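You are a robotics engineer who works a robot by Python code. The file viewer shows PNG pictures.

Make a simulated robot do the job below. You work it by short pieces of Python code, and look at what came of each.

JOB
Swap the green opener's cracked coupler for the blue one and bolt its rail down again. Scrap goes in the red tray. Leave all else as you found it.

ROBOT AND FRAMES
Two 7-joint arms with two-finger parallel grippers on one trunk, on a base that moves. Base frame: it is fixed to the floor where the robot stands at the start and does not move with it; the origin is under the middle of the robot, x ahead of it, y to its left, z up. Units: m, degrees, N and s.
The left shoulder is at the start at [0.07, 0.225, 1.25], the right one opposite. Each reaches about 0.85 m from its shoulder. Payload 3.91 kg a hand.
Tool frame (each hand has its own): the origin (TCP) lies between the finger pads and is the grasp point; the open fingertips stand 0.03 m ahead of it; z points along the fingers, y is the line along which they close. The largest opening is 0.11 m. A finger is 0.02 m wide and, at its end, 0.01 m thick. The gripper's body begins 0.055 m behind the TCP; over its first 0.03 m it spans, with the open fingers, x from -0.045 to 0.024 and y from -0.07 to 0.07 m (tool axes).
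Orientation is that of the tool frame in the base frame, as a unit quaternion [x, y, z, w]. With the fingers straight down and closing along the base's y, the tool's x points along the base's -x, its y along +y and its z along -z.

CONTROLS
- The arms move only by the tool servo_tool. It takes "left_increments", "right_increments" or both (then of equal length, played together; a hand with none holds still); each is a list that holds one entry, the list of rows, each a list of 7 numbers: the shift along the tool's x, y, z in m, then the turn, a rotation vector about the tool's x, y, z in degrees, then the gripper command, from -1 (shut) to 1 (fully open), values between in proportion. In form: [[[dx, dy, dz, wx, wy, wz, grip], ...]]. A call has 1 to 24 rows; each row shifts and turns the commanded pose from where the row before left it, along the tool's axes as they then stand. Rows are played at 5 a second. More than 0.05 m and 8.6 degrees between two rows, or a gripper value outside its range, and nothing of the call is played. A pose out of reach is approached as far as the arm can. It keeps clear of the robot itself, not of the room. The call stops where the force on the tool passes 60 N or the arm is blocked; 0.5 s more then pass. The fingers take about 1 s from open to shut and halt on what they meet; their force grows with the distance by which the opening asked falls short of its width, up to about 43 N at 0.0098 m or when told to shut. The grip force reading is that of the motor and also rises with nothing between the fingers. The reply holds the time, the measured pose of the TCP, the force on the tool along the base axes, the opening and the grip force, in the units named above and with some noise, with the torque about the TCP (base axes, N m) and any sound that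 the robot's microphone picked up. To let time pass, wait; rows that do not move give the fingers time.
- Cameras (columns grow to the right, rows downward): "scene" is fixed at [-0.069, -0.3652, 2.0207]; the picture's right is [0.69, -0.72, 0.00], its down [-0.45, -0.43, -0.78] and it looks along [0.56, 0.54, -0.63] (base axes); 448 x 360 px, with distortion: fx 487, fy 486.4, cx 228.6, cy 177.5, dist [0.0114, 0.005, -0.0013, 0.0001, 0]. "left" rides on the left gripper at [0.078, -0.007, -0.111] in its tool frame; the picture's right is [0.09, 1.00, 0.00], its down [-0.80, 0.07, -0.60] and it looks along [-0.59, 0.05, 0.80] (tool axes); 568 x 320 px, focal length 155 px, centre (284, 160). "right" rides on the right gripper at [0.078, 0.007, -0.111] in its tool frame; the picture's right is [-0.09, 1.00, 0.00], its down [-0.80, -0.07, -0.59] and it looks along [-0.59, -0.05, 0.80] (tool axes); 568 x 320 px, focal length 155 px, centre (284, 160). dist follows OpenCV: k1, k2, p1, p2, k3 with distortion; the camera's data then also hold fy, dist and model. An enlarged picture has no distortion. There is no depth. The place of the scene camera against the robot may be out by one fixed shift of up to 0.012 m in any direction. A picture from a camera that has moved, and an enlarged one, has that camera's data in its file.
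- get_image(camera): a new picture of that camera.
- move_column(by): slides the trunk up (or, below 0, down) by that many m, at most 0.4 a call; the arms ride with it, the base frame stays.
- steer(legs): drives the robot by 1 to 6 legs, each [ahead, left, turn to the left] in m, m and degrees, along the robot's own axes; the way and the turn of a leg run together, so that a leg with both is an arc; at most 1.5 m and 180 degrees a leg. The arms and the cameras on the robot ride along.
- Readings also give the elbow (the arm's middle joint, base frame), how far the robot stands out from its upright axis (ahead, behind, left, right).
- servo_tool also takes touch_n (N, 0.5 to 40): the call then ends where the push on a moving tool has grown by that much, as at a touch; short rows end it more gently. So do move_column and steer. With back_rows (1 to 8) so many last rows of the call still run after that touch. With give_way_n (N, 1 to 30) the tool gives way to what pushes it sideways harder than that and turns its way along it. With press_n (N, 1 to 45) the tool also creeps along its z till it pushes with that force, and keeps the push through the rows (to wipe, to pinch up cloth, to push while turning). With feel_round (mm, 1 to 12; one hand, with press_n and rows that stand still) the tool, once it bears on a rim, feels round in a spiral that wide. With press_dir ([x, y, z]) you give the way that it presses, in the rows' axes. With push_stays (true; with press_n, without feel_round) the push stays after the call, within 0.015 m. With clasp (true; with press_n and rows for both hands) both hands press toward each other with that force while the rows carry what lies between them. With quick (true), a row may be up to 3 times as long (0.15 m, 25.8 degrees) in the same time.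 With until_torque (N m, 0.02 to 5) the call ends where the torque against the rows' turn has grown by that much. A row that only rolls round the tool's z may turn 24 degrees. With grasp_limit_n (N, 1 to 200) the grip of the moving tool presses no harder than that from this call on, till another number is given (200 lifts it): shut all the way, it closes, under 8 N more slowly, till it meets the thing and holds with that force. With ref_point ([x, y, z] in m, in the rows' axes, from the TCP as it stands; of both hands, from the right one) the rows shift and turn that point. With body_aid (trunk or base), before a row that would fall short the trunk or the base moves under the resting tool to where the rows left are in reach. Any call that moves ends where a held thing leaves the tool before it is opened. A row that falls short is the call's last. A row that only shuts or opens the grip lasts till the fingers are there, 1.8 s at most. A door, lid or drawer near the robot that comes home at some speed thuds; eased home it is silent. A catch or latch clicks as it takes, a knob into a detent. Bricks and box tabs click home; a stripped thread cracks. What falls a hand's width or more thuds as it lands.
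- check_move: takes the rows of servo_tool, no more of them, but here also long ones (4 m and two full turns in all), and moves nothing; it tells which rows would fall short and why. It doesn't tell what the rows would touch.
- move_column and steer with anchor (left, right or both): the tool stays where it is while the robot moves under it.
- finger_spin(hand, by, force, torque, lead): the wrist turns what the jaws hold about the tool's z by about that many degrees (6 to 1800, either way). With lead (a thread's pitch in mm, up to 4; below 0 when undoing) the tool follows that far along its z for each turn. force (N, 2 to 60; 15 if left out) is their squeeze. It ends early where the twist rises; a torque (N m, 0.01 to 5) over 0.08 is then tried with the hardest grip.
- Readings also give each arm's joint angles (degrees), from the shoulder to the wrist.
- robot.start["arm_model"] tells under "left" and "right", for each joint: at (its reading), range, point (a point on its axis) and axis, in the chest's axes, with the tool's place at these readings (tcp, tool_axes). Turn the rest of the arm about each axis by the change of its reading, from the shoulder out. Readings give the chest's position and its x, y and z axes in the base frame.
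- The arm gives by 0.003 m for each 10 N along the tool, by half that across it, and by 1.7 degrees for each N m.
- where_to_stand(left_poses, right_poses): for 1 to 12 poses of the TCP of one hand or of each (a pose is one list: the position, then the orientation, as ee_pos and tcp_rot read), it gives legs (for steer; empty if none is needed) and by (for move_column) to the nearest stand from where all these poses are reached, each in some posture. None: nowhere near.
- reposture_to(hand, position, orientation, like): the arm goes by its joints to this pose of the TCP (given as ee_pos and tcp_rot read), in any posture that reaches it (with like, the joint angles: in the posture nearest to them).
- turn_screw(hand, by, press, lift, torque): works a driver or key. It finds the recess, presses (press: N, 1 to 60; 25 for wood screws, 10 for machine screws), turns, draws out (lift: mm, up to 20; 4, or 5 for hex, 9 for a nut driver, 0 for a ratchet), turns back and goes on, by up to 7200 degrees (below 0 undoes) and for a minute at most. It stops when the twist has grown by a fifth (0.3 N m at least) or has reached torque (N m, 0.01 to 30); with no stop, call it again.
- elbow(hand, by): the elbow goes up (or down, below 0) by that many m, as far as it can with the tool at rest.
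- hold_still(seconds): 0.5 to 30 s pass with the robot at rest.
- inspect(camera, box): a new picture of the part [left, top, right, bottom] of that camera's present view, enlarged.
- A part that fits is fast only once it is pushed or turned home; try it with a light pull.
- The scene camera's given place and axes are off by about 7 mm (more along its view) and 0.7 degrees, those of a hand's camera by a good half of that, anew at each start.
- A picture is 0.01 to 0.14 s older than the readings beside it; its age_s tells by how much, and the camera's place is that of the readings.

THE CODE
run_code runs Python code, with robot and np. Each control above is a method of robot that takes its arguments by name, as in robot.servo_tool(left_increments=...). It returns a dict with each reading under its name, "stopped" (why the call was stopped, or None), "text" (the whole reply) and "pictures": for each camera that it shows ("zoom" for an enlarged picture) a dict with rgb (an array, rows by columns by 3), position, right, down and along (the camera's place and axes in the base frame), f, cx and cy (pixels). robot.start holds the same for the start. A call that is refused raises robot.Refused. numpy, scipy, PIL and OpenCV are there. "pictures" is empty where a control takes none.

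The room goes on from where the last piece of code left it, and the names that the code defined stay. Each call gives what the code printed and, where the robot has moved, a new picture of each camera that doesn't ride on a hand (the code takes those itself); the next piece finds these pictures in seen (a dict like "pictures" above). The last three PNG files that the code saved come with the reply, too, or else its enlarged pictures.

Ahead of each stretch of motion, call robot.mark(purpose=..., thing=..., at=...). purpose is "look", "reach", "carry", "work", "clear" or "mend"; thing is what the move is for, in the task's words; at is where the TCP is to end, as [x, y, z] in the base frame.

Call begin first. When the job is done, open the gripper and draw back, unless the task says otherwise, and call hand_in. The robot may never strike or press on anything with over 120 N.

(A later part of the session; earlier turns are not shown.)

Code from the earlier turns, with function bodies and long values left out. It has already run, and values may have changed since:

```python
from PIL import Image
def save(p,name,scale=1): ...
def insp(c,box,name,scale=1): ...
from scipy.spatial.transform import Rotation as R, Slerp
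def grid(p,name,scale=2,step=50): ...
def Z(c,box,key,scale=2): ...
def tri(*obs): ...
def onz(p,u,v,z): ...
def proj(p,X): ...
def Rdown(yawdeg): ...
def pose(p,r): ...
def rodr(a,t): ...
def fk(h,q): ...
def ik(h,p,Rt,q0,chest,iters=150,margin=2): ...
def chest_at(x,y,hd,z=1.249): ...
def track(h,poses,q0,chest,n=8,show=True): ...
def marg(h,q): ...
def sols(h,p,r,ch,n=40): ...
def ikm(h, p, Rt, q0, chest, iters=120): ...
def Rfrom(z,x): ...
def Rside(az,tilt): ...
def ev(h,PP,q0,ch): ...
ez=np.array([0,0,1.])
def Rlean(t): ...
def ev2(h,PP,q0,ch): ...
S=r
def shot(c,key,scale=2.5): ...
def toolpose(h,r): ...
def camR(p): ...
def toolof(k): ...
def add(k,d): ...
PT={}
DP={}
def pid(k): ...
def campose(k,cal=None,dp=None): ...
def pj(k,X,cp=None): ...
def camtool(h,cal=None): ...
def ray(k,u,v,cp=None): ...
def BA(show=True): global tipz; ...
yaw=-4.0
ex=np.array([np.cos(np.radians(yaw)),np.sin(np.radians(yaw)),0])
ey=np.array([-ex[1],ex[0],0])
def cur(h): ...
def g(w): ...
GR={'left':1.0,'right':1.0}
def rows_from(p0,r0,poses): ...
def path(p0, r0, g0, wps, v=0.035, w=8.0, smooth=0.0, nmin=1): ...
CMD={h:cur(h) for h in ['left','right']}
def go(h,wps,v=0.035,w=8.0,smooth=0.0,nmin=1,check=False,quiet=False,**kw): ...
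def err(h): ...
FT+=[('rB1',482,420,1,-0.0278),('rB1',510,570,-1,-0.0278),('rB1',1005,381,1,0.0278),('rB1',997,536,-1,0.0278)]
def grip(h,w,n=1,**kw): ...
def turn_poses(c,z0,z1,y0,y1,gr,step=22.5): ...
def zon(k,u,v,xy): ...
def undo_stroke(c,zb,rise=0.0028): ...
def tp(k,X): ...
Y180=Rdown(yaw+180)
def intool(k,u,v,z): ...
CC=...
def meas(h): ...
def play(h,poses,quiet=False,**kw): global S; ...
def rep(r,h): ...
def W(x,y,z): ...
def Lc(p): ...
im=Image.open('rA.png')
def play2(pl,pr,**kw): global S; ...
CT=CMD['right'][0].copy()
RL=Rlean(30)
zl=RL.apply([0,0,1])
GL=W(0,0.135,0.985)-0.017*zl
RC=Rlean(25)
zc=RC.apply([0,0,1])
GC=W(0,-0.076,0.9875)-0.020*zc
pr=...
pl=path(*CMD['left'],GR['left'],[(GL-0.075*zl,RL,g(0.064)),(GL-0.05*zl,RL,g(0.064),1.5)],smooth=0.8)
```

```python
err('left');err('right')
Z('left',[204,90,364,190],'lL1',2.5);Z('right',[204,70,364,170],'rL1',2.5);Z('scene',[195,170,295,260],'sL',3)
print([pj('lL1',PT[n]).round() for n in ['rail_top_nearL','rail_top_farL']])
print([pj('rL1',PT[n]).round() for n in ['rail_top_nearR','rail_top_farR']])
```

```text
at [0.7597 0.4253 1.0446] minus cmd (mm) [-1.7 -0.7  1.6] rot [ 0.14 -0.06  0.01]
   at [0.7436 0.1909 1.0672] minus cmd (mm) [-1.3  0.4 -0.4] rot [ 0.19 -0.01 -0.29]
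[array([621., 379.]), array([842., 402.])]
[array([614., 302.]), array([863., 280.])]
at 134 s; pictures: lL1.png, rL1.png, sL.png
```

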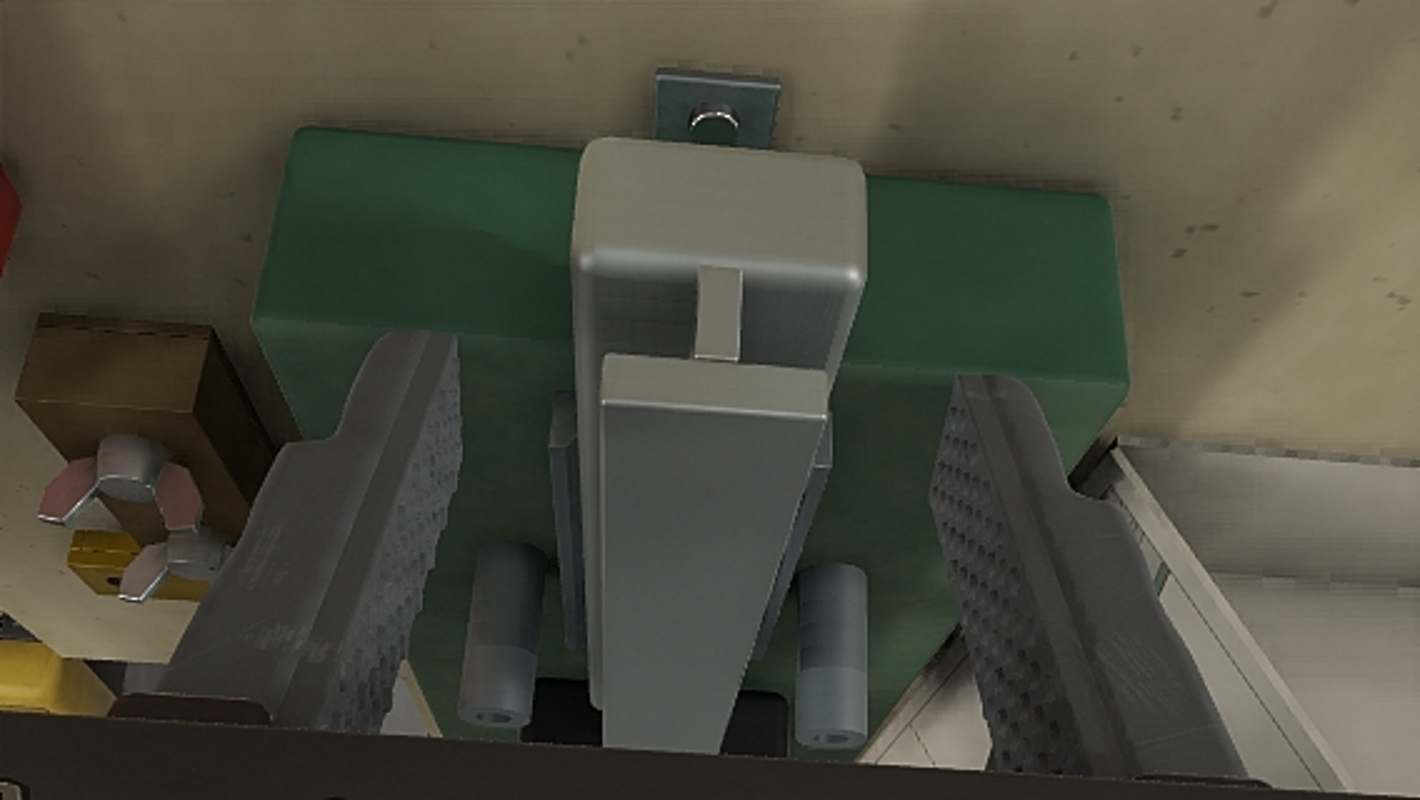

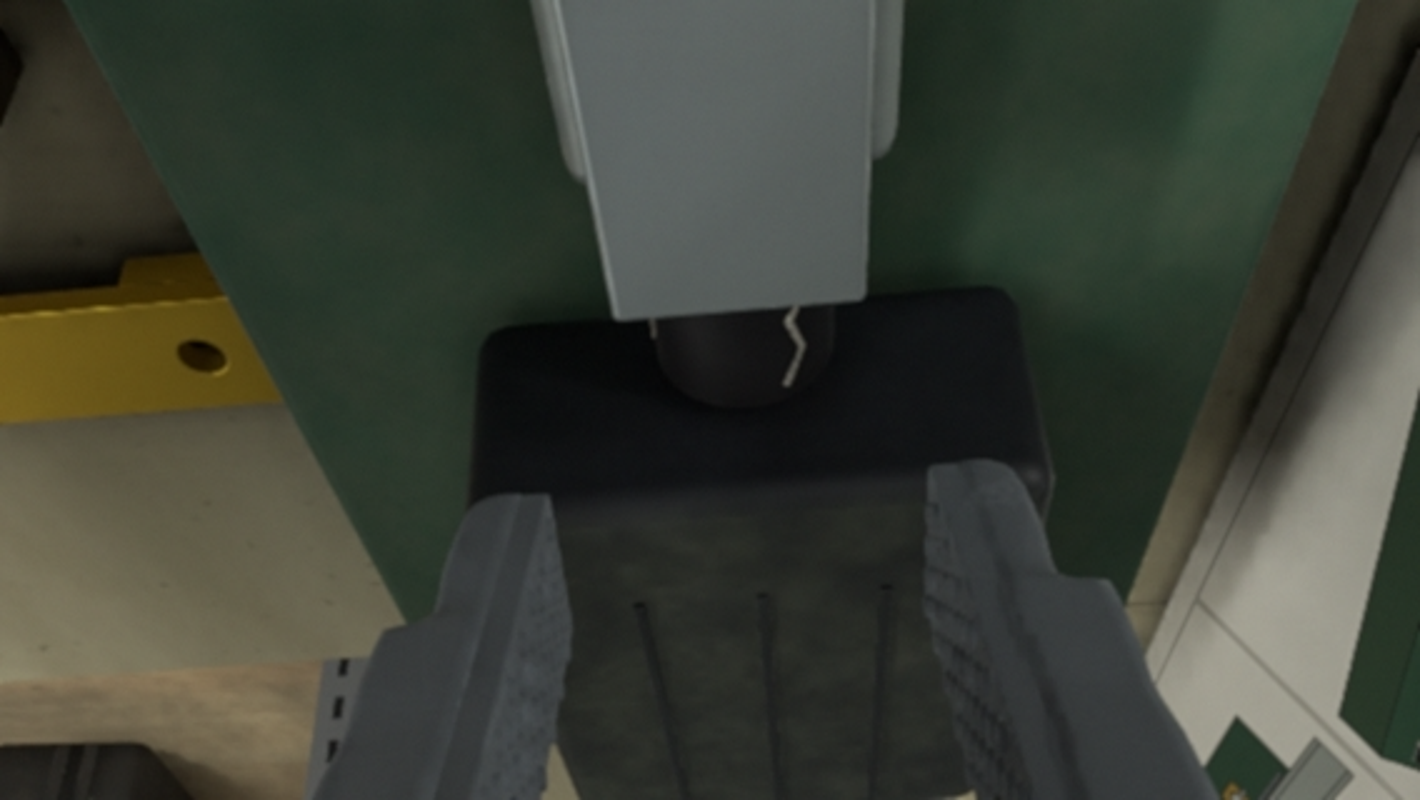

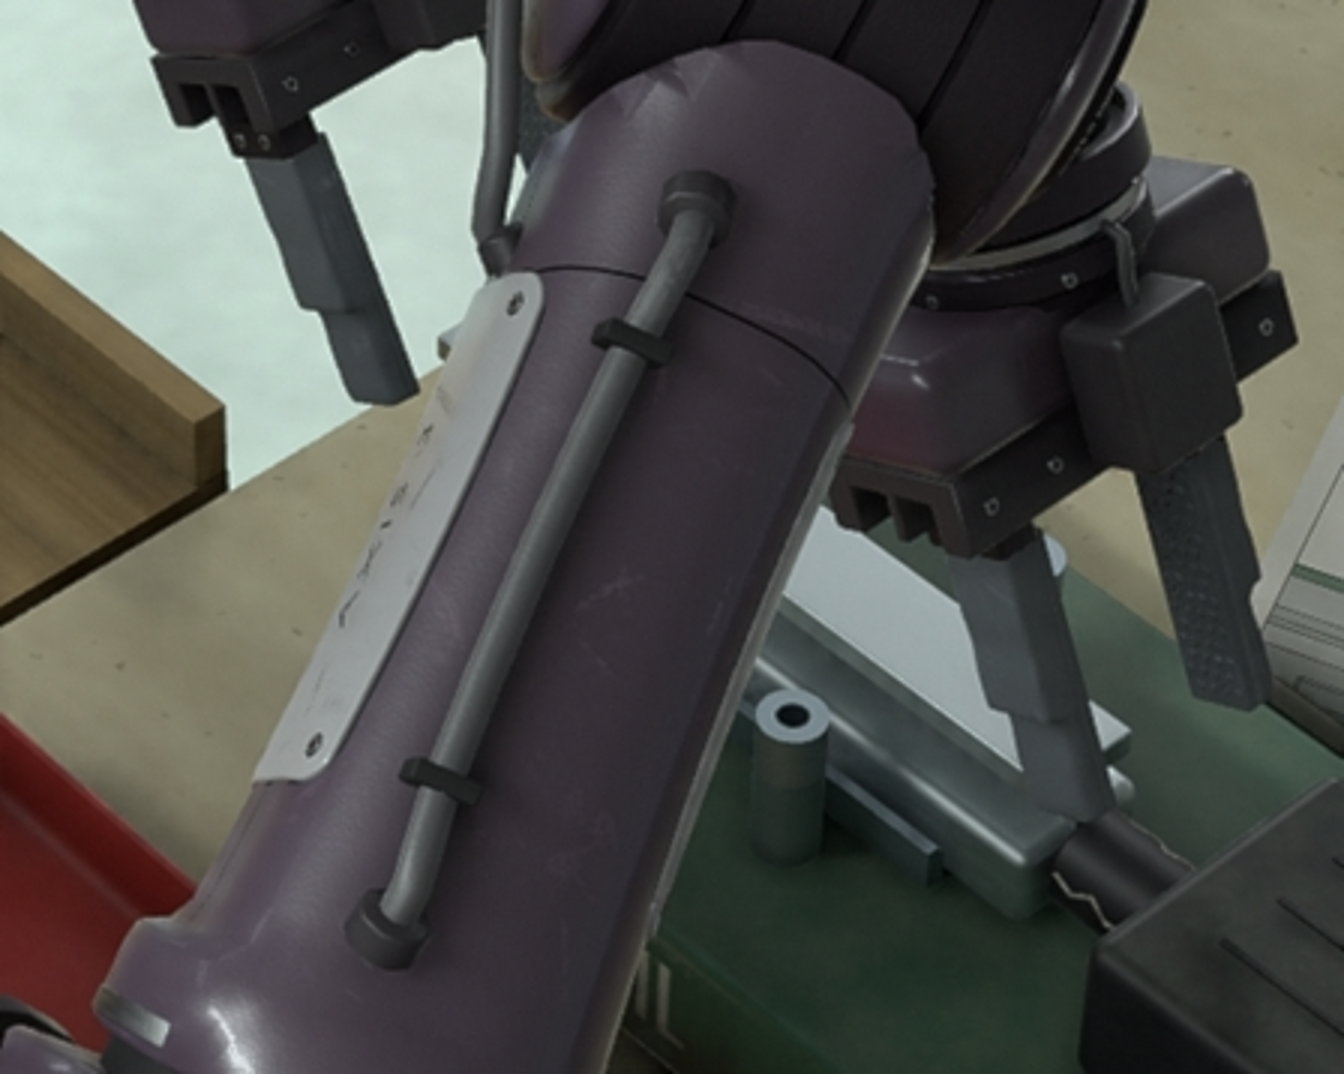

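```python
add('lL1',{'rail_top_nearL':(601,403),'rail_top_farL':(826,417),'base_top_nearL':(251,318),'blk_top_nearL':(15,401),'blk_top_farL':(194,412),'blk_bot_nearL':(39,313),'post1':(495,716),'post2':(832,738)})
add('rL1',{'rail_top_nearR':(614,321),'rail_top_farR':(865,300),'crackEnd':(787,385)})
add('lK1',{'post1':(421,202),'post2':(628,583),'rail_top_nearR':(207,316),'rail_top_farR':(297,453),'rail_top_nearL':(1222,408),'rail_top_farL':(1253,535)})
add('sL',{'post1':(793,714)});add('sK',{'post2':(769,260)})
add('rJ1',{'rail_top_farR':(1066,268),'rail_top_nearR':(1032,449),'crackEnd':(1194,294)})
add('rI1',{'rail_top_farR':(1019,260),'rail_top_nearR':(995,418),'rail_top_nearL':(51,498),'crackEnd':(1136,285)})
add('rF1',{'screw2':(746,306),'w2L':(617,356),'w2R':(881,336),'crackEnd':(1322,361)})
add('rE1',{'holeL':(698,403),'blk_top_nearL':(487,238),'blk_top_farL':(886,206),'blk_bot_nearL':(508,172)})
add('rK1',{'blk_top_nearR':(396,513),'blk_bot_nearR':(441,461)})
FT+=[('lL1',458,335,1,-0.0322),('lL1',463,468,-1,-0.0322),('lL1',955,374,1,0.0322),('lL1',928,501,-1,0.0322)]
BA(False)
for d in DP:print('  dp',d[:4],(DP[d][:3]*1000).round(1),np.degrees(DP[d][3:]).round(2))
for n in PT: print(n,Lc(PT[n]))
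```

```text
outlier lA1 rail_top_farR [4.  0.6]
  outlier lK1 rail_top_nearL [-4.  -0.5]
  outlier lL1 blk_top_nearL [-0.5 -3.6]
  outlier r0 screw1 [-4.  -0.7]
  outlier rA1 clamp_top_nearR [1.5 3.5]
  tip rf1 [0.2 0.3]  tip rf1 [4.  0.4]  tip rf2 [-5.2 -0.9]  tip rf2 [-3.7  3.5]  tip rB1 [2.2 0.2]  tip rB1 [ 4.3 -1.3]  tip rB1 [-4.4  0.4]  tip rB1 [-3.  -0.2]  tip lL1 [0.3 5.3]  tip lL1 [ 0.  -0.6]  tip lL1 [1.7 5.3]  tip lL1 [0.5 0.3]
cost 86.48546790513151 408 tip [0.027  0.0096]
scene [ -0.7  -1.2 -13.2] [-0.32  0.24 -0.45]
left [ 0.8 -1.4 -7.4] [-0.07 -0.01  0.07]
right [-2.9  1.1  4.2] [-0.19 -0.34 -0.4 ]
  dp ('left', 0.409, 0.3371, 1.3401) [-0.1 -0.2 -0.1] [-0.03  0.02 -0.03]
  dp ('left', 0.6715, 0.5991, 1.3388) [ 0.  0. -0.] [0.02 0.01 0.03]
  dp ('right', 0.4256, -0.0844, 1.2871) [-0.1  0.3  0.1] [ 0.07 -0.01  0.14]
  dp ('right', 0.6587, 0.1789, 1.2869) [ 0.8 -0.1 -0.3] [-0.03 -0.05  0.01]
  dp ('right', 0.628, 0.2721, 1.1991) [-0.5  0.4  0.1] [-0.02  0.04  0.05]
  dp ('right', 0.6307, 0.272, 1.1708) [-0.2  0.1  0.1] [0.   0.01 0.  ]
  dp ('right', 0.6961, 0.1841, 1.1712) [-0.7 -1.5 -0.6] [-0.01  0.03 -0.74]
  dp ('right', 0.7194, 0.3392, 1.1713) [-0.  -1.1  1. ] [-0.01 -0.02 -0.14]
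  dp ('right', 0.7858, 0.249, 1.171) [0.3 0.1 0.6] [ 0.01  0.01 -0.03]
  dp ('left', 0.671, 0.5988, 1.3399) [-0.2 -0.4 -0.1] [-0.01  0.02 -0.  ]
  dp ('left', 0.7613, 0.5487, 1.1022) [ 0.4  0.1 -0.2] [-0.03 -0.   -0.  ]
  dp ('right', 0.6169, 0.3431, 1.1253) [ 0.5  0.9 -0.2] [ 0.03 -0.02  0.  ]
  dp ('right', 0.6219, 0.1233, 1.0662) [ 0.  -0.2 -0.1] [-0.01 -0.    0.  ]
  dp ('right', 0.7593, 0.3077, 1.1354) [-0.3  0.2 -0.3] [ 0.01  0.01 -0.01]
  dp ('right', 0.7872, 0.2492, 1.1543) [ 0.  -0.8  0. ] [-0.02 -0.    0.  ]
  dp ('right', 0.7905, 0.2485, 1.1761) [-1.3 -0.1  0.3] [-0.01  0.02 -0.  ]
  dp ('right', 0.8705, 0.2415, 1.1966) [ 0.4  0.6 -0.3] [ 0.03 -0.03 -0.01]
holeL [-0.145  -0.0021  0.9514]
holeR [-0.1451 -0.058   0.9517]
blk_top_nearL [-0.1668  0.0192  0.9506]
blk_top_nearR [-0.1667 -0.0798  0.9508]
blk_top_farL [-0.1229  0.0194  0.9512]
blk_bot_nearR [-0.1664 -0.0797  0.9265]
blk_bot_nearL [-0.1667  0.0195  0.9267]
base_top_nearL [-0.0837  0.0981  0.9734]
base_bot_nearL [-0.0835  0.0983  0.9275]
screw1 [-0.0424 -0.0001  1.039 ]
clamp_top_nearL [-0.056   0.0147  1.0272]
clamp_top_nearR [-0.0559 -0.0149  1.0272]
rail_top_nearL [-0.0149  0.1588  1.0214]
rail_top_farL [0.0144 0.1594 1.0215]
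rail_top_nearR [-0.015  -0.0597  1.0209]
rail_top_farR [ 0.0148 -0.0597  1.0208]
w1L [-0.0421  0.0163  1.0496]
w1R [-0.0423 -0.0164  1.0497]
w2R [ 0.0417 -0.0163  1.0496]
screw2 [0.0417 0.     1.039 ]
w2L [0.0415 0.0165 1.0496]
clamp_top_farL [0.0553 0.0148 1.0271]
post1 [-0.0419 -0.0001  1.0196]
post2 [ 0.0415 -0.0001  1.0195]
crackEnd [ 0.0055 -0.0927  1.0021]
at 134 s; pictures: none, as the robot has not moved
```

```python
CC=(PT['screw1']+PT['screw2'])/2
CMD['left']=(CMD['left'][0]+[-0.0012,-0.001,0.0013],CMD['left'][1])
GL=W(0,0.137,0.988)-0.014*zl
go('left',[(GL,RL,g(0.058))],v=0.018)
grip('left',0,3);err('left')
Z('left',[204,90,364,190],'lM1',2.5)
```

```text
t 135.1 left pos [0.7591, 0.3994, 1.0001] cmd [0.7593 0.4015 1.0001] F [0.1, 0.2, 0.1] M [0.01, 0.0, 0.01] open 0.0595 gf 0.1 q [-54.2, 140.4, 34.4, 102.3, -24.6, 34.2, 69.5]
t 136.8 left pos [0.7587, 0.3998, 1.0004] cmd [0.7593 0.4015 1.0001] F [-0.4, 1.2, 0.1] M [0.03, -0.08, 0.05] open 0.0418 gf 42.9 q [-54.0, 140.3, 34.4, 102.6, -24.7, 33.8, 69.6]
    > left_mean force: [-0.01, 0.26, 0.2]
   at [0.7576 0.4018 0.9993] minus cmd (mm) [-1.7  0.4 -0.8] rot [-0.   -0.02  0.1 ]
at 137 s; pictures: scene, lM1.png
```

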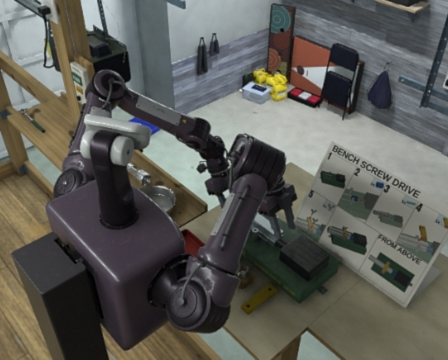

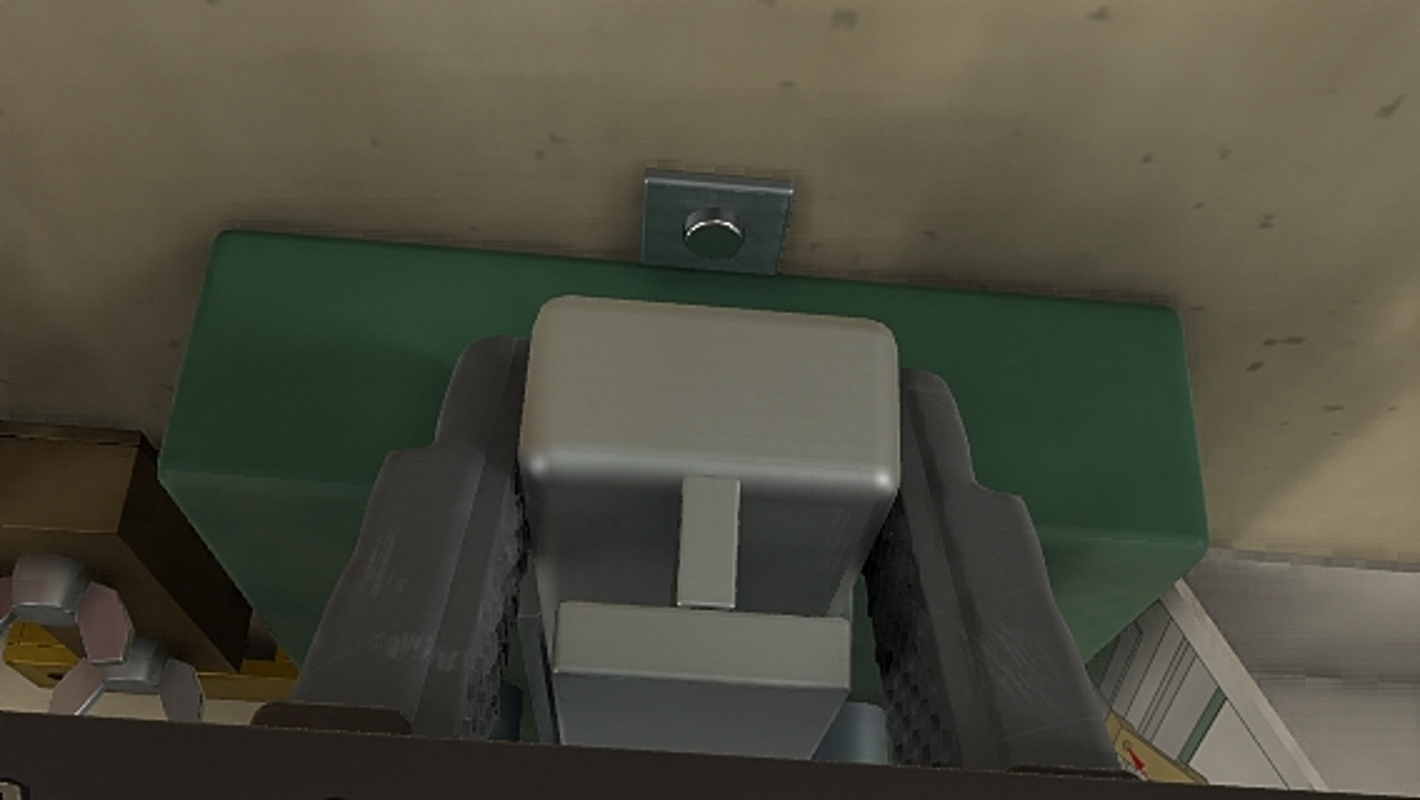

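```python
robot.mark(purpose='work',thing='rail (slide it out of the coupler)',at=[float(x) for x in GL+0.08*ey])
r=go('left',[(GL+0.03*ey,RL,-1)],v=0.005,touch_n=25)
Z('right',[204,50,364,150],'rM1',2.5);Z('scene',[245,222,295,262],'sM',3)
```

```text
t 138.7 left pos [0.762, 0.4302, 0.9998] cmd [0.7614 0.4314 1.0001] F [1.2, -0.8, 0.0] M [0.11, -0.08, -0.06] open 0.0418 gf 42.8 q [-52.3, 137.9, 31.3, 101.8, -25.3, 36.1, 65.8]
at 139 s; pictures: scene, rM1.png, sM.png
```

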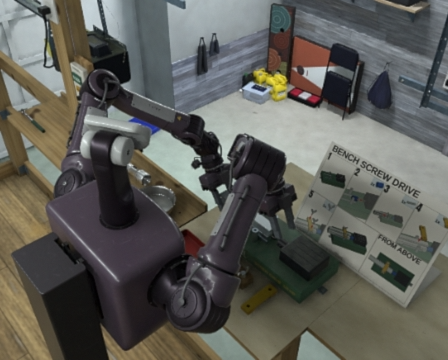

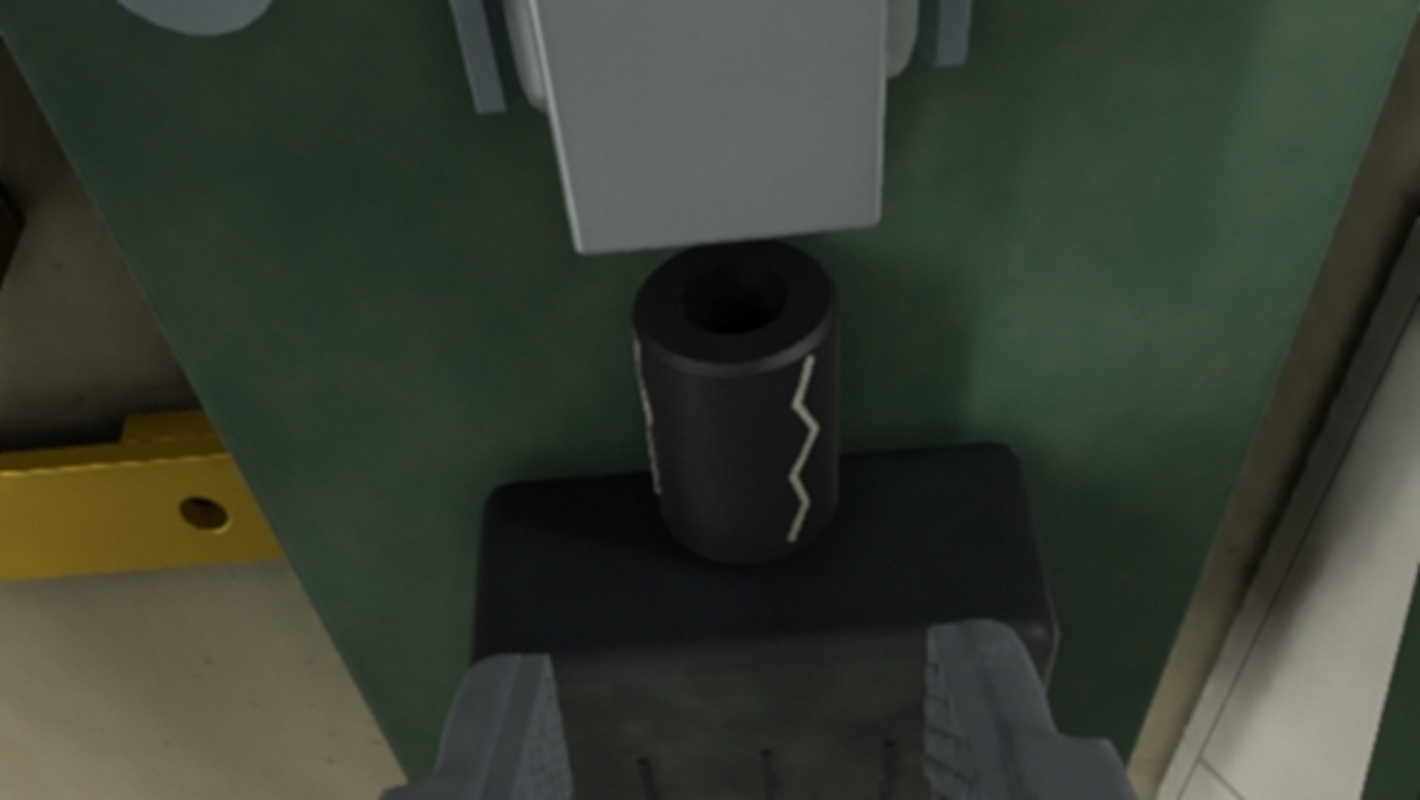

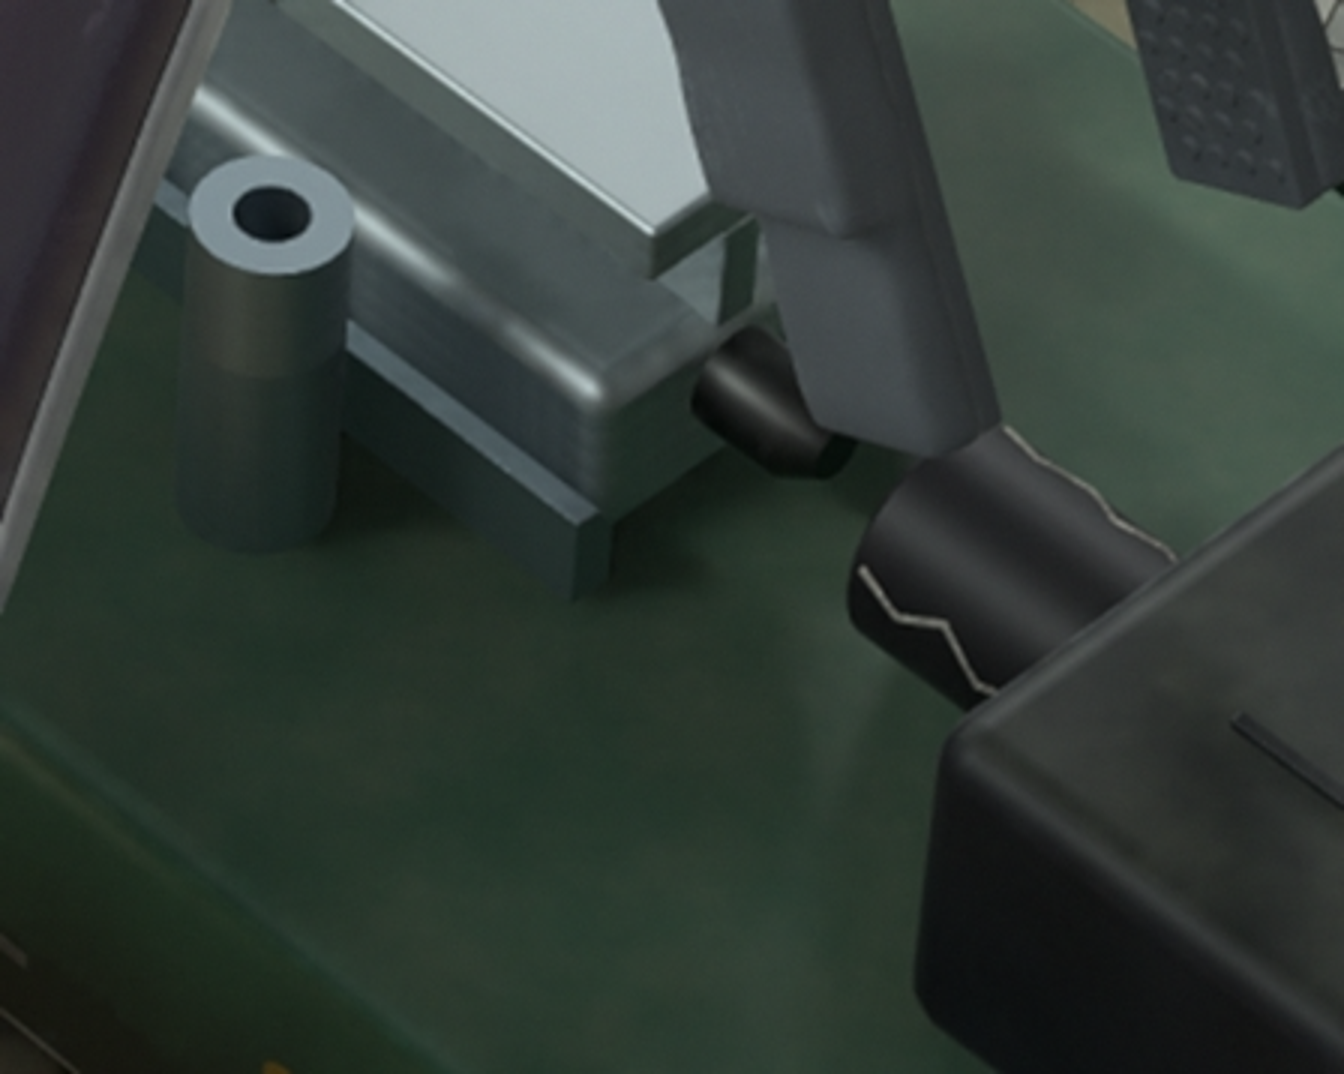

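```python
def ony(k,u,v,y):
    o,d=ray(k,u,v);t=(y-(o-CC)@ey)/(d@ey);return Lc(o+t*d)
c=ony('rM1',735,300,-0.0615);print('face centre',c,ony('rM1',634,318,-0.0625),ony('rM1',836,297,-0.0625),ony('rM1',684,303,-0.0615),ony('rM1',786,296,-0.0615))
r=go('left',[(GL+0.08*ey,RL,-1)],v=0.015)
GC=W(0.0002,-0.0765,0.991)-0.017*zc
robot.mark(purpose='reach',thing='cracked coupler',at=[float(x) for x in GC])
CMD['right']=(CMD['right'][0]+[-0.001,0.0003,-0.0002],CMD['right'][1])
go('right',[(GC,RC,g(0.04))],v=0.02)
grip('right',0,3)
```

```text
face centre [ 0.0004 -0.0615  0.9883] [-0.0133 -0.0625  0.9887] [ 0.0137 -0.0625  0.9883] [-0.0064 -0.0615  0.9879] [ 0.0071 -0.0615  0.9885]
t 140.2 left pos [0.7636, 0.4822, 0.998] cmd [0.7649 0.4813 1.0001] F [0.3, 0.2, -0.3] M [-0.09, 0.01, 0.01] open 0.0418 gf 42.9 q [-49.4, 133.9, 26.1, 99.9, -26.3, 39.9, 59.6]
t 141.6 right pos [0.7447, 0.1884, 1.0069] cmd [0.7447 0.1887 1.0064] F [0.8, -0.4, 0.4] M [-0.02, 0.01, 0.03] open 0.0416 gf 0.0 q [121.2, -11.3, -137.4, 79.5, -71.8, 36.7, -103.9]
t 142.7 right pos [0.7445, 0.1885, 1.0071] cmd [0.7447 0.1887 1.0064] F [0.2, 0.0, -0.6] M [0.01, 0.0, -0.02] open 0.0263 gf 42.6 q [121.2, -11.5, -137.5, 79.3, -71.9, 36.9, -104.0]
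    > right_mean force: [0.05, -0.13, -0.06]
at 143 s; pictures: scene
```

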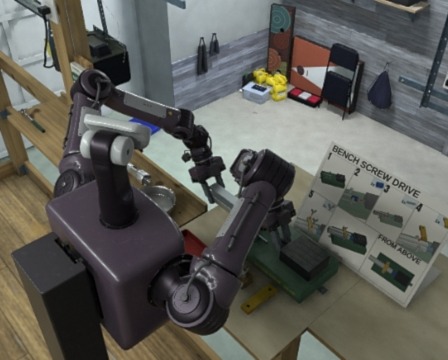

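```python
err('right')
Z('right',[234,105,344,175],'rN1',2.5);Z('scene',[245,222,295,262],'sN',3)
```

```text
at [0.7439 0.1881 1.0077] minus cmd (mm) [-0.8 -0.5  1.3] rot [ 0.07  0.11 -0.29]
at 143 s; pictures: rN1.png, sN.png
```

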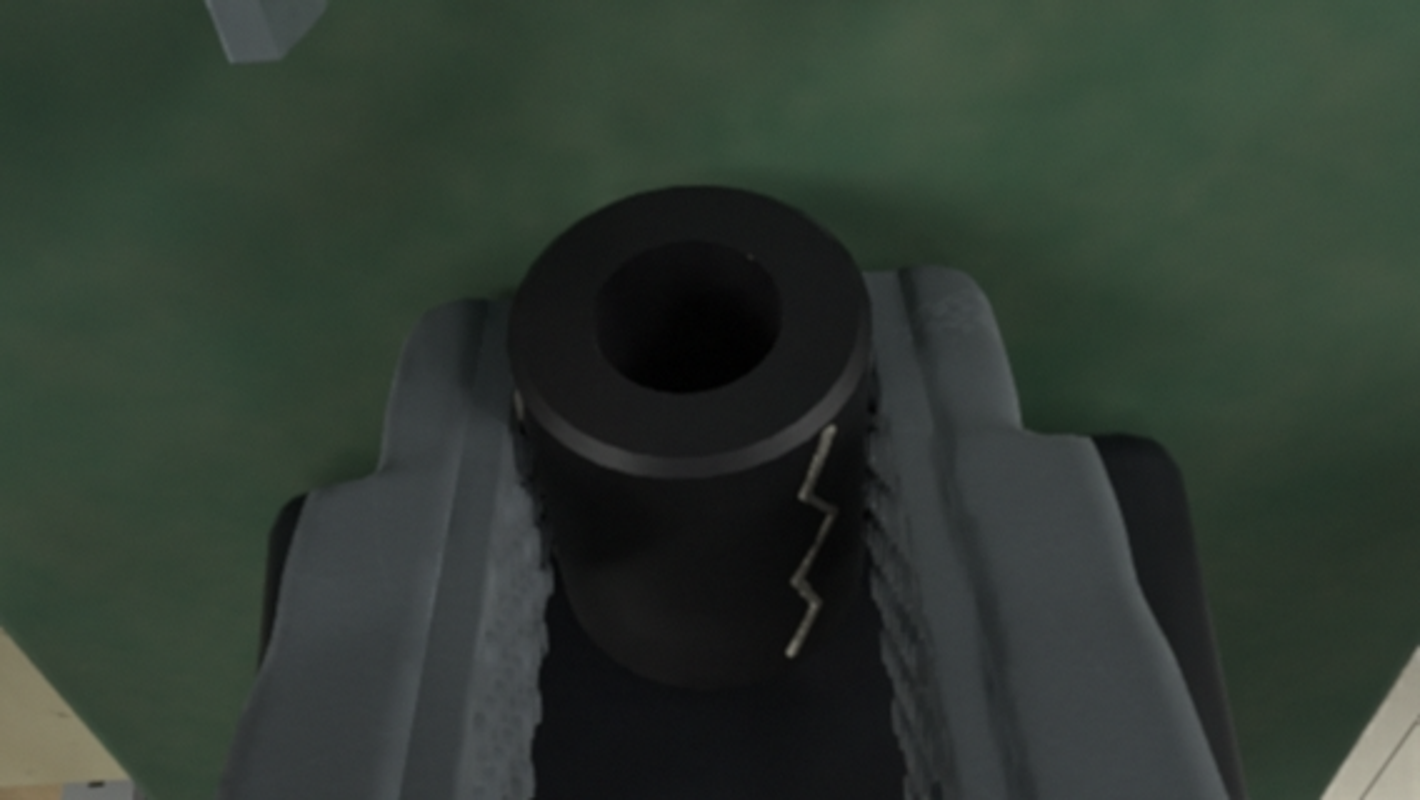

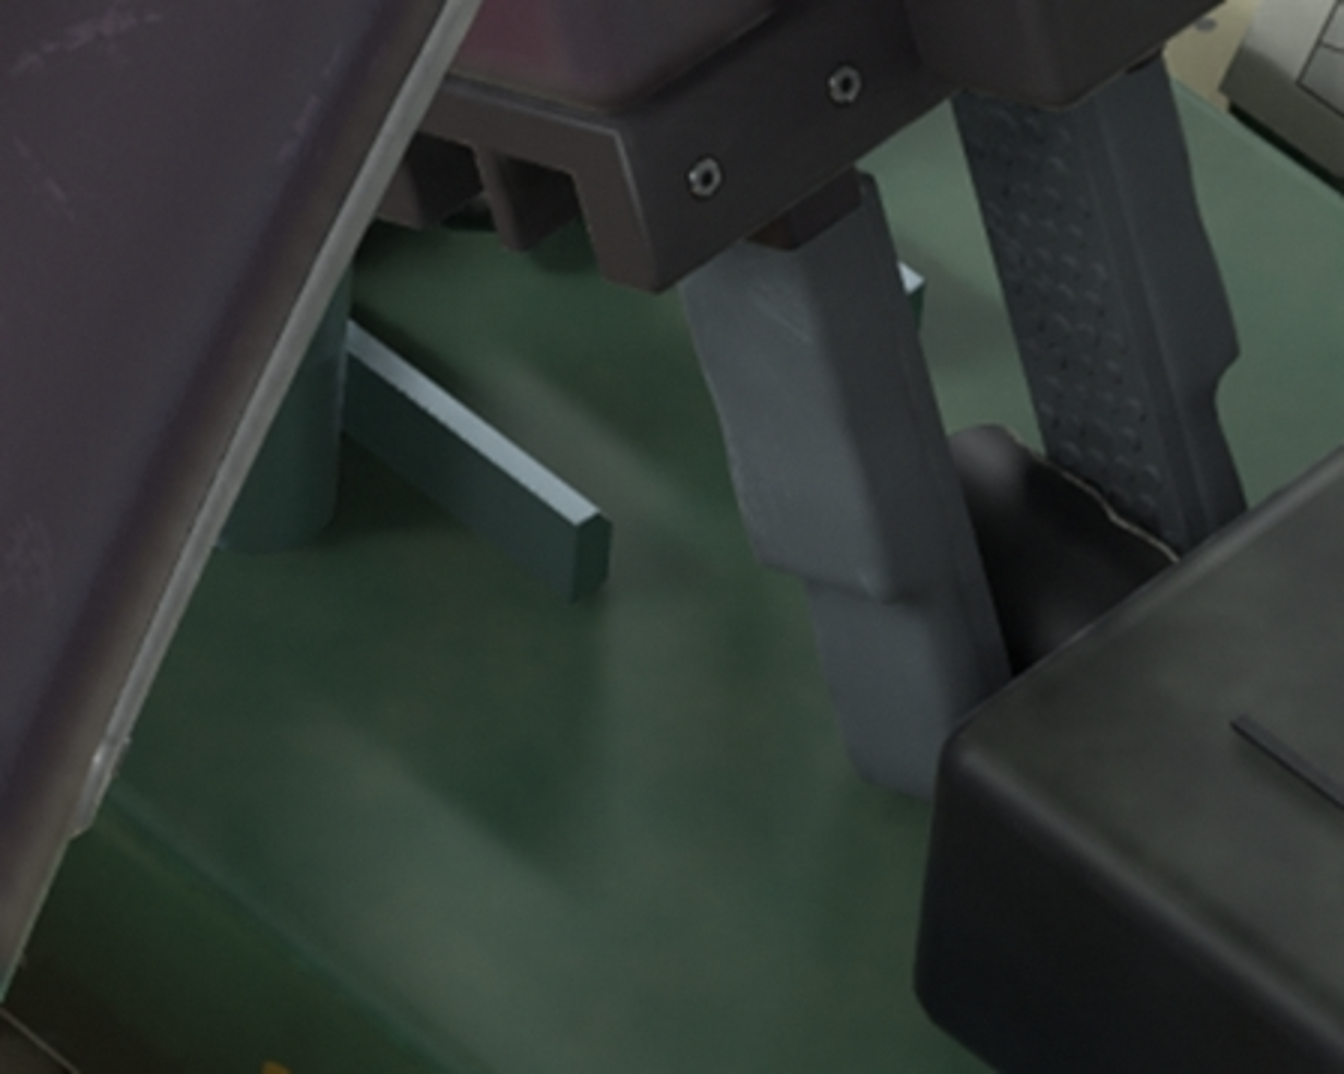

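```python
robot.mark(purpose='work',thing='cracked coupler (pull it off the motor shaft)',at=[float(x) for x in GC+0.026*ey])
r=go('right',[(GC+0.026*ey,RC,-1)],v=0.005,touch_n=25)
tr=[onz('leftF',*q,0.957) for q in [(705,234),(830,252),(800,350),(690,337)]];print(tr,np.mean(tr,0))
tr2=[onz('sceneF',*q,0.957) for q in [(398,612),(465,574),(530,628),(462,671)]];print(tr2,np.mean(tr2,0))
TRAY=np.mean(tr,0)
RT=R.from_euler('z',-10,degrees=True)*Rlean(15);zt_=RT.apply([0,0,1])
GT=np.array([TRAY[0],TRAY[1]-0.012,0.950])-0.018*zt_
wpT=[(GC+0.026*ey+[0,0,0.068],RC,-1),([0.63,0.31,1.07],RT,-1),(GT+[0,0,0.06],RT,-1),(GT+[0,0,0.006],RT,-1,2.5)]
go('right',wpT,v=0.03,smooth=0.6,check=True)
Z('right',[234,105,344,185],'rO1',2.5);Z('scene',[245,222,295,262],'sO',3)
```

```text
t 144.5 right pos [0.7454, 0.2142, 1.007] cmd [0.7465 0.2146 1.0064] F [1.0, -0.9, -0.2] M [-0.02, 0.0, -0.03] open 0.0263 gf 42.9 q [120.0, -15.8, -137.3, 74.5, -73.0, 39.4, -104.3]
[array([0.4954, 0.3404, 0.957 ]), array([0.5014, 0.4628, 0.957 ]), array([0.6104, 0.4579, 0.957 ]), array([0.6048, 0.3323, 0.957 ])] [0.553   0.39835 0.957  ]
[array([0.5098, 0.4637, 0.957 ]), array([0.6085, 0.4536, 0.957 ]), array([0.6016, 0.3327, 0.957 ]), array([0.5018, 0.3416, 0.957 ])] [0.555425 0.3979   0.957   ]
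15 right hand would fall short: row 11, 12 (row 11: the arm would meet the robot's body; short by 0.019 m and 0.0 degrees; the last pose is in reach with the trunk moved by -0.35 m; with body_aid the robot looks for a place from which the rows are in reach)
at 145 s; pictures: scene, rO1.png, sO.png
```

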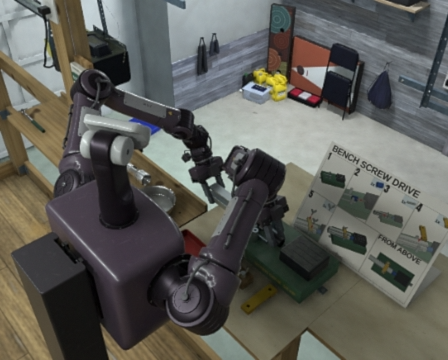

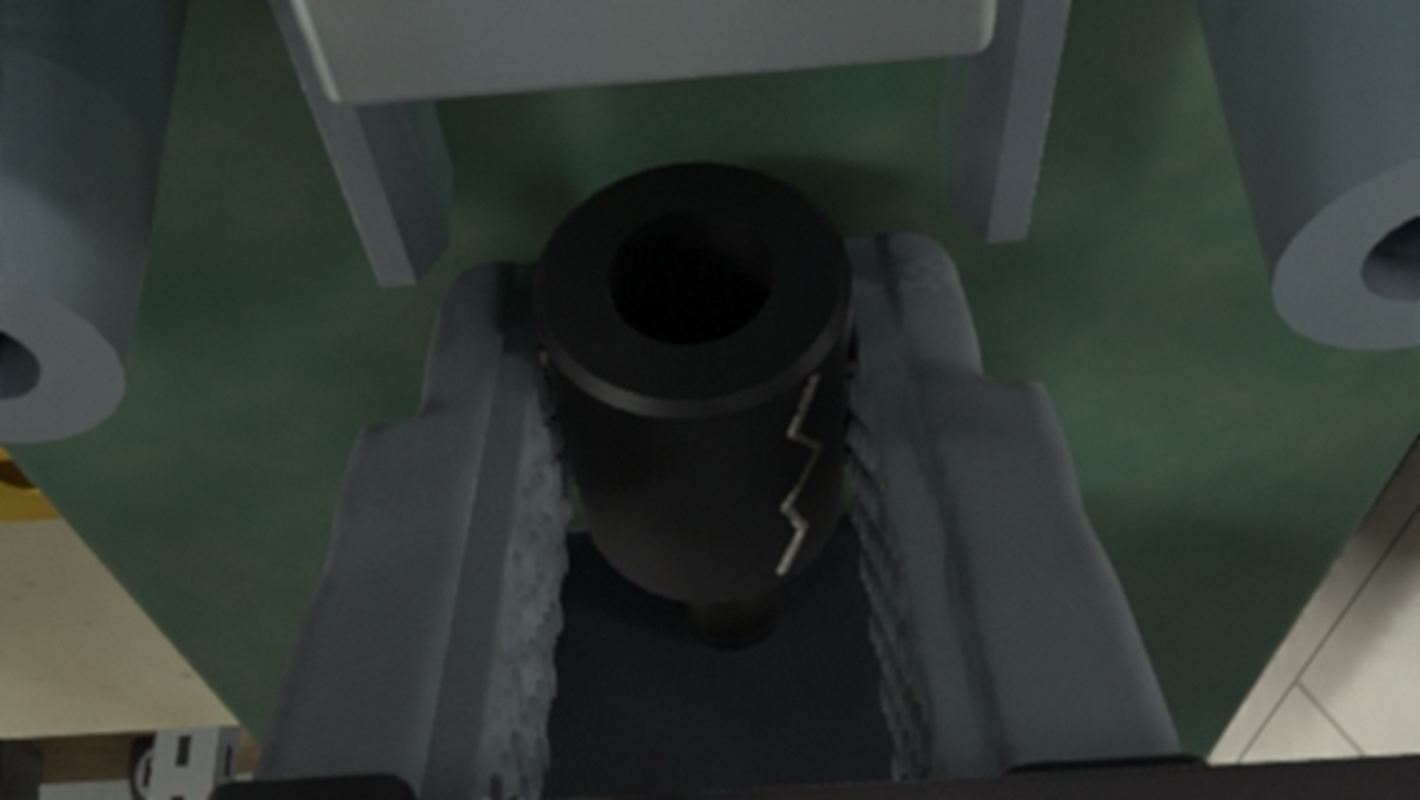

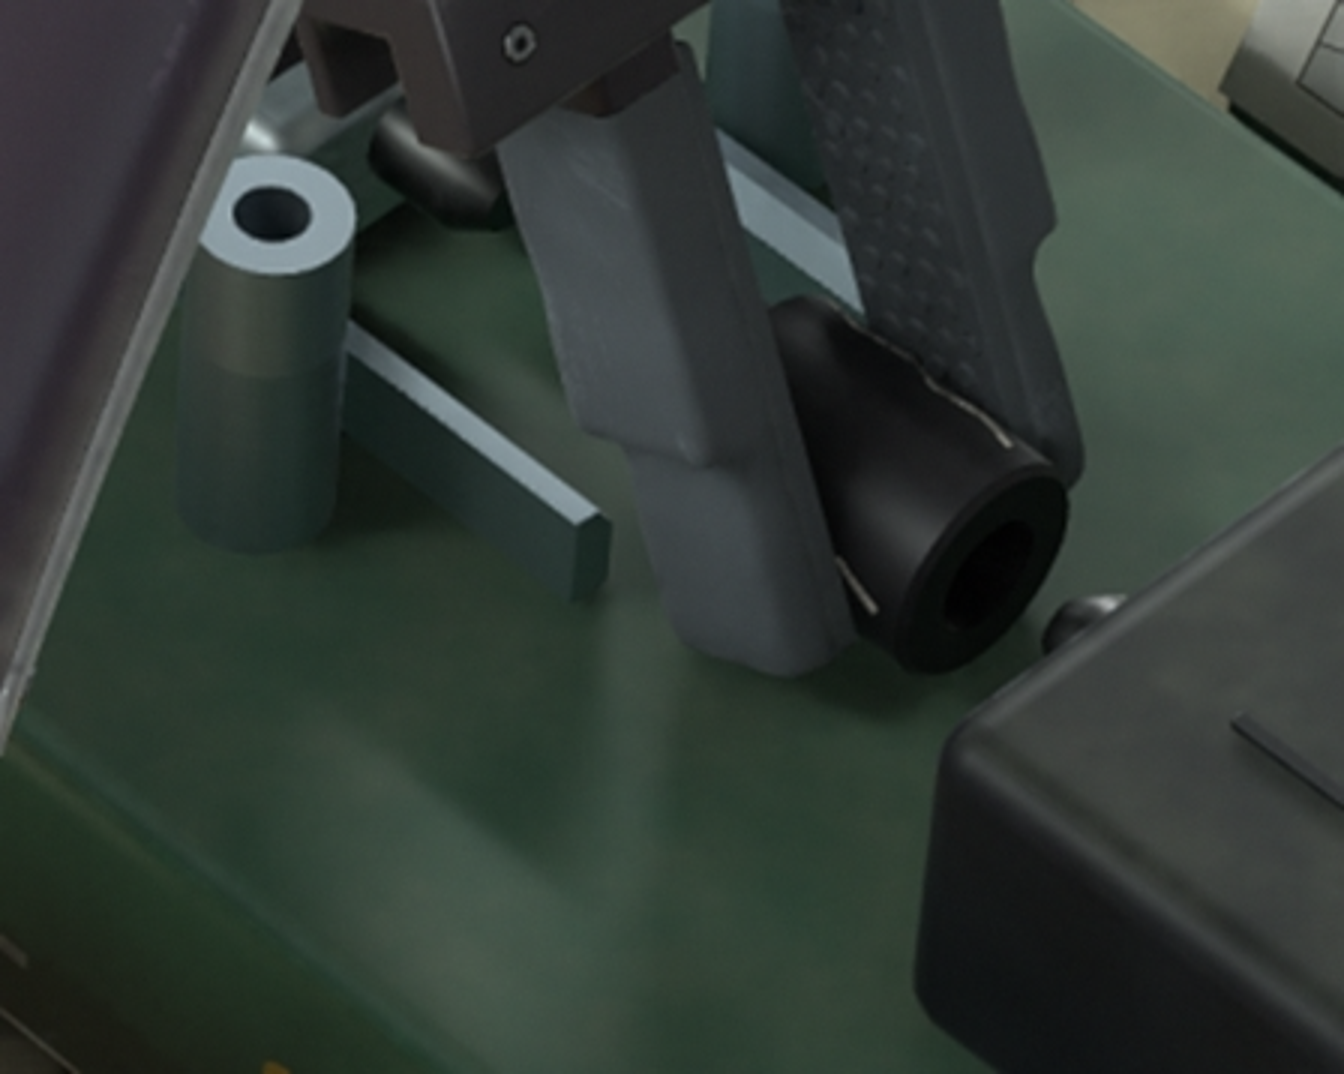

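```python
for dz,lean,dx,dy in [(-10,5,0,-0.025),(-30,15,0,-0.025),(-60,20,0,-0.025),(-45,10,0,-0.025),(0,10,0,-0.025)]:
    RT=R.from_euler('z',dz,degrees=True)*Rlean(lean);zt_=RT.apply([0,0,1])
    GT=np.array([TRAY[0]+dx,TRAY[1]+dy,0.950])-0.019*zt_
    wpT=[(GC+0.026*ey+[0,0,0.068],RC,-1),([0.62,0.30,1.06],RT,-1),(GT+[0,0,0.05],RT,-1),(GT+[0,0,0.006],RT,-1,2.2)]
    print(dz,lean,end=' ');go('right',wpT,v=0.03,smooth=0.6,check=True)
```

```text
-10 5 15 every row is in reach
-30 15 15 every row is in reach
-60 20 17 every row is in reach
-45 10 15 every row is in reach
0 10 15 every row is in reach
at 145 s; pictures: scene
```

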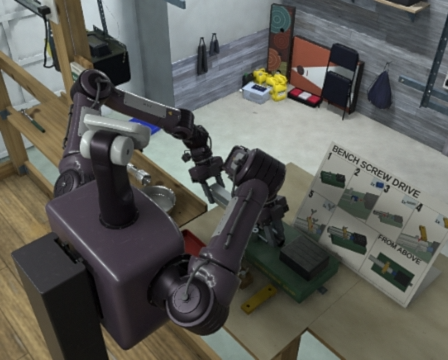

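```python
RT=R.from_euler('z',-35,degrees=True)*Rlean(12);zt_=RT.apply([0,0,1])
GT=np.array([TRAY[0],TRAY[1]-0.017,0.950])-0.019*zt_
wpT=[(GC+0.026*ey+[0,0,0.068],RC,-1),([0.62,0.30,1.06],RT,-1),(GT+[0,0,0.05],RT,-1),(GT+[0,0,0.008],RT,-1,2.2)]
poses=path(*CMD['right'],GR['right'],wpT,0.03,8,0.6)
t=robot.check_move(right_increments=[rows_from(*CMD['right'],poses)])['text'];print(t)
if 'every row' in t:
    robot.mark(purpose='carry',thing='cracked coupler to the red tray',at=[float(x) for x in GT])
    r=play('right',poses)
    if not r['stopped']: go('right',[(GT-[0,0,0.006],RT,-1)],v=0.003,touch_n=3)
Z('right',[164,50,404,190],'rP1',2.5)
```

```text
every row is in reach
t 148.4 right pos [0.5557, 0.3847, 0.9772] cmd [0.5555 0.3844 0.9766] F [0.4, 0.2, -0.8] M [0.01, 0.02, -0.02] open 0.0263 gf 42.7 q [115.6, -18.5, -111.4, 93.3, -65.9, 32.2, -34.8]
t 150.3 right pos [0.5549, 0.3848, 0.9656] cmd [0.5555 0.3844 0.9662] F [0.1, -0.2, 1.7] M [0.01, 0.01, 0.05] open 0.0263 gf 42.7 q [111.7, -18.4, -110.9, 92.1, -68.7, 29.0, -36.2]
    > stopped in row 6 (right hand): the force on the tool changed by as much as was asked; the commanded pose now lies on the row's line, as far along as the tool got
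at 150 s; pictures: scene, rP1.png
```

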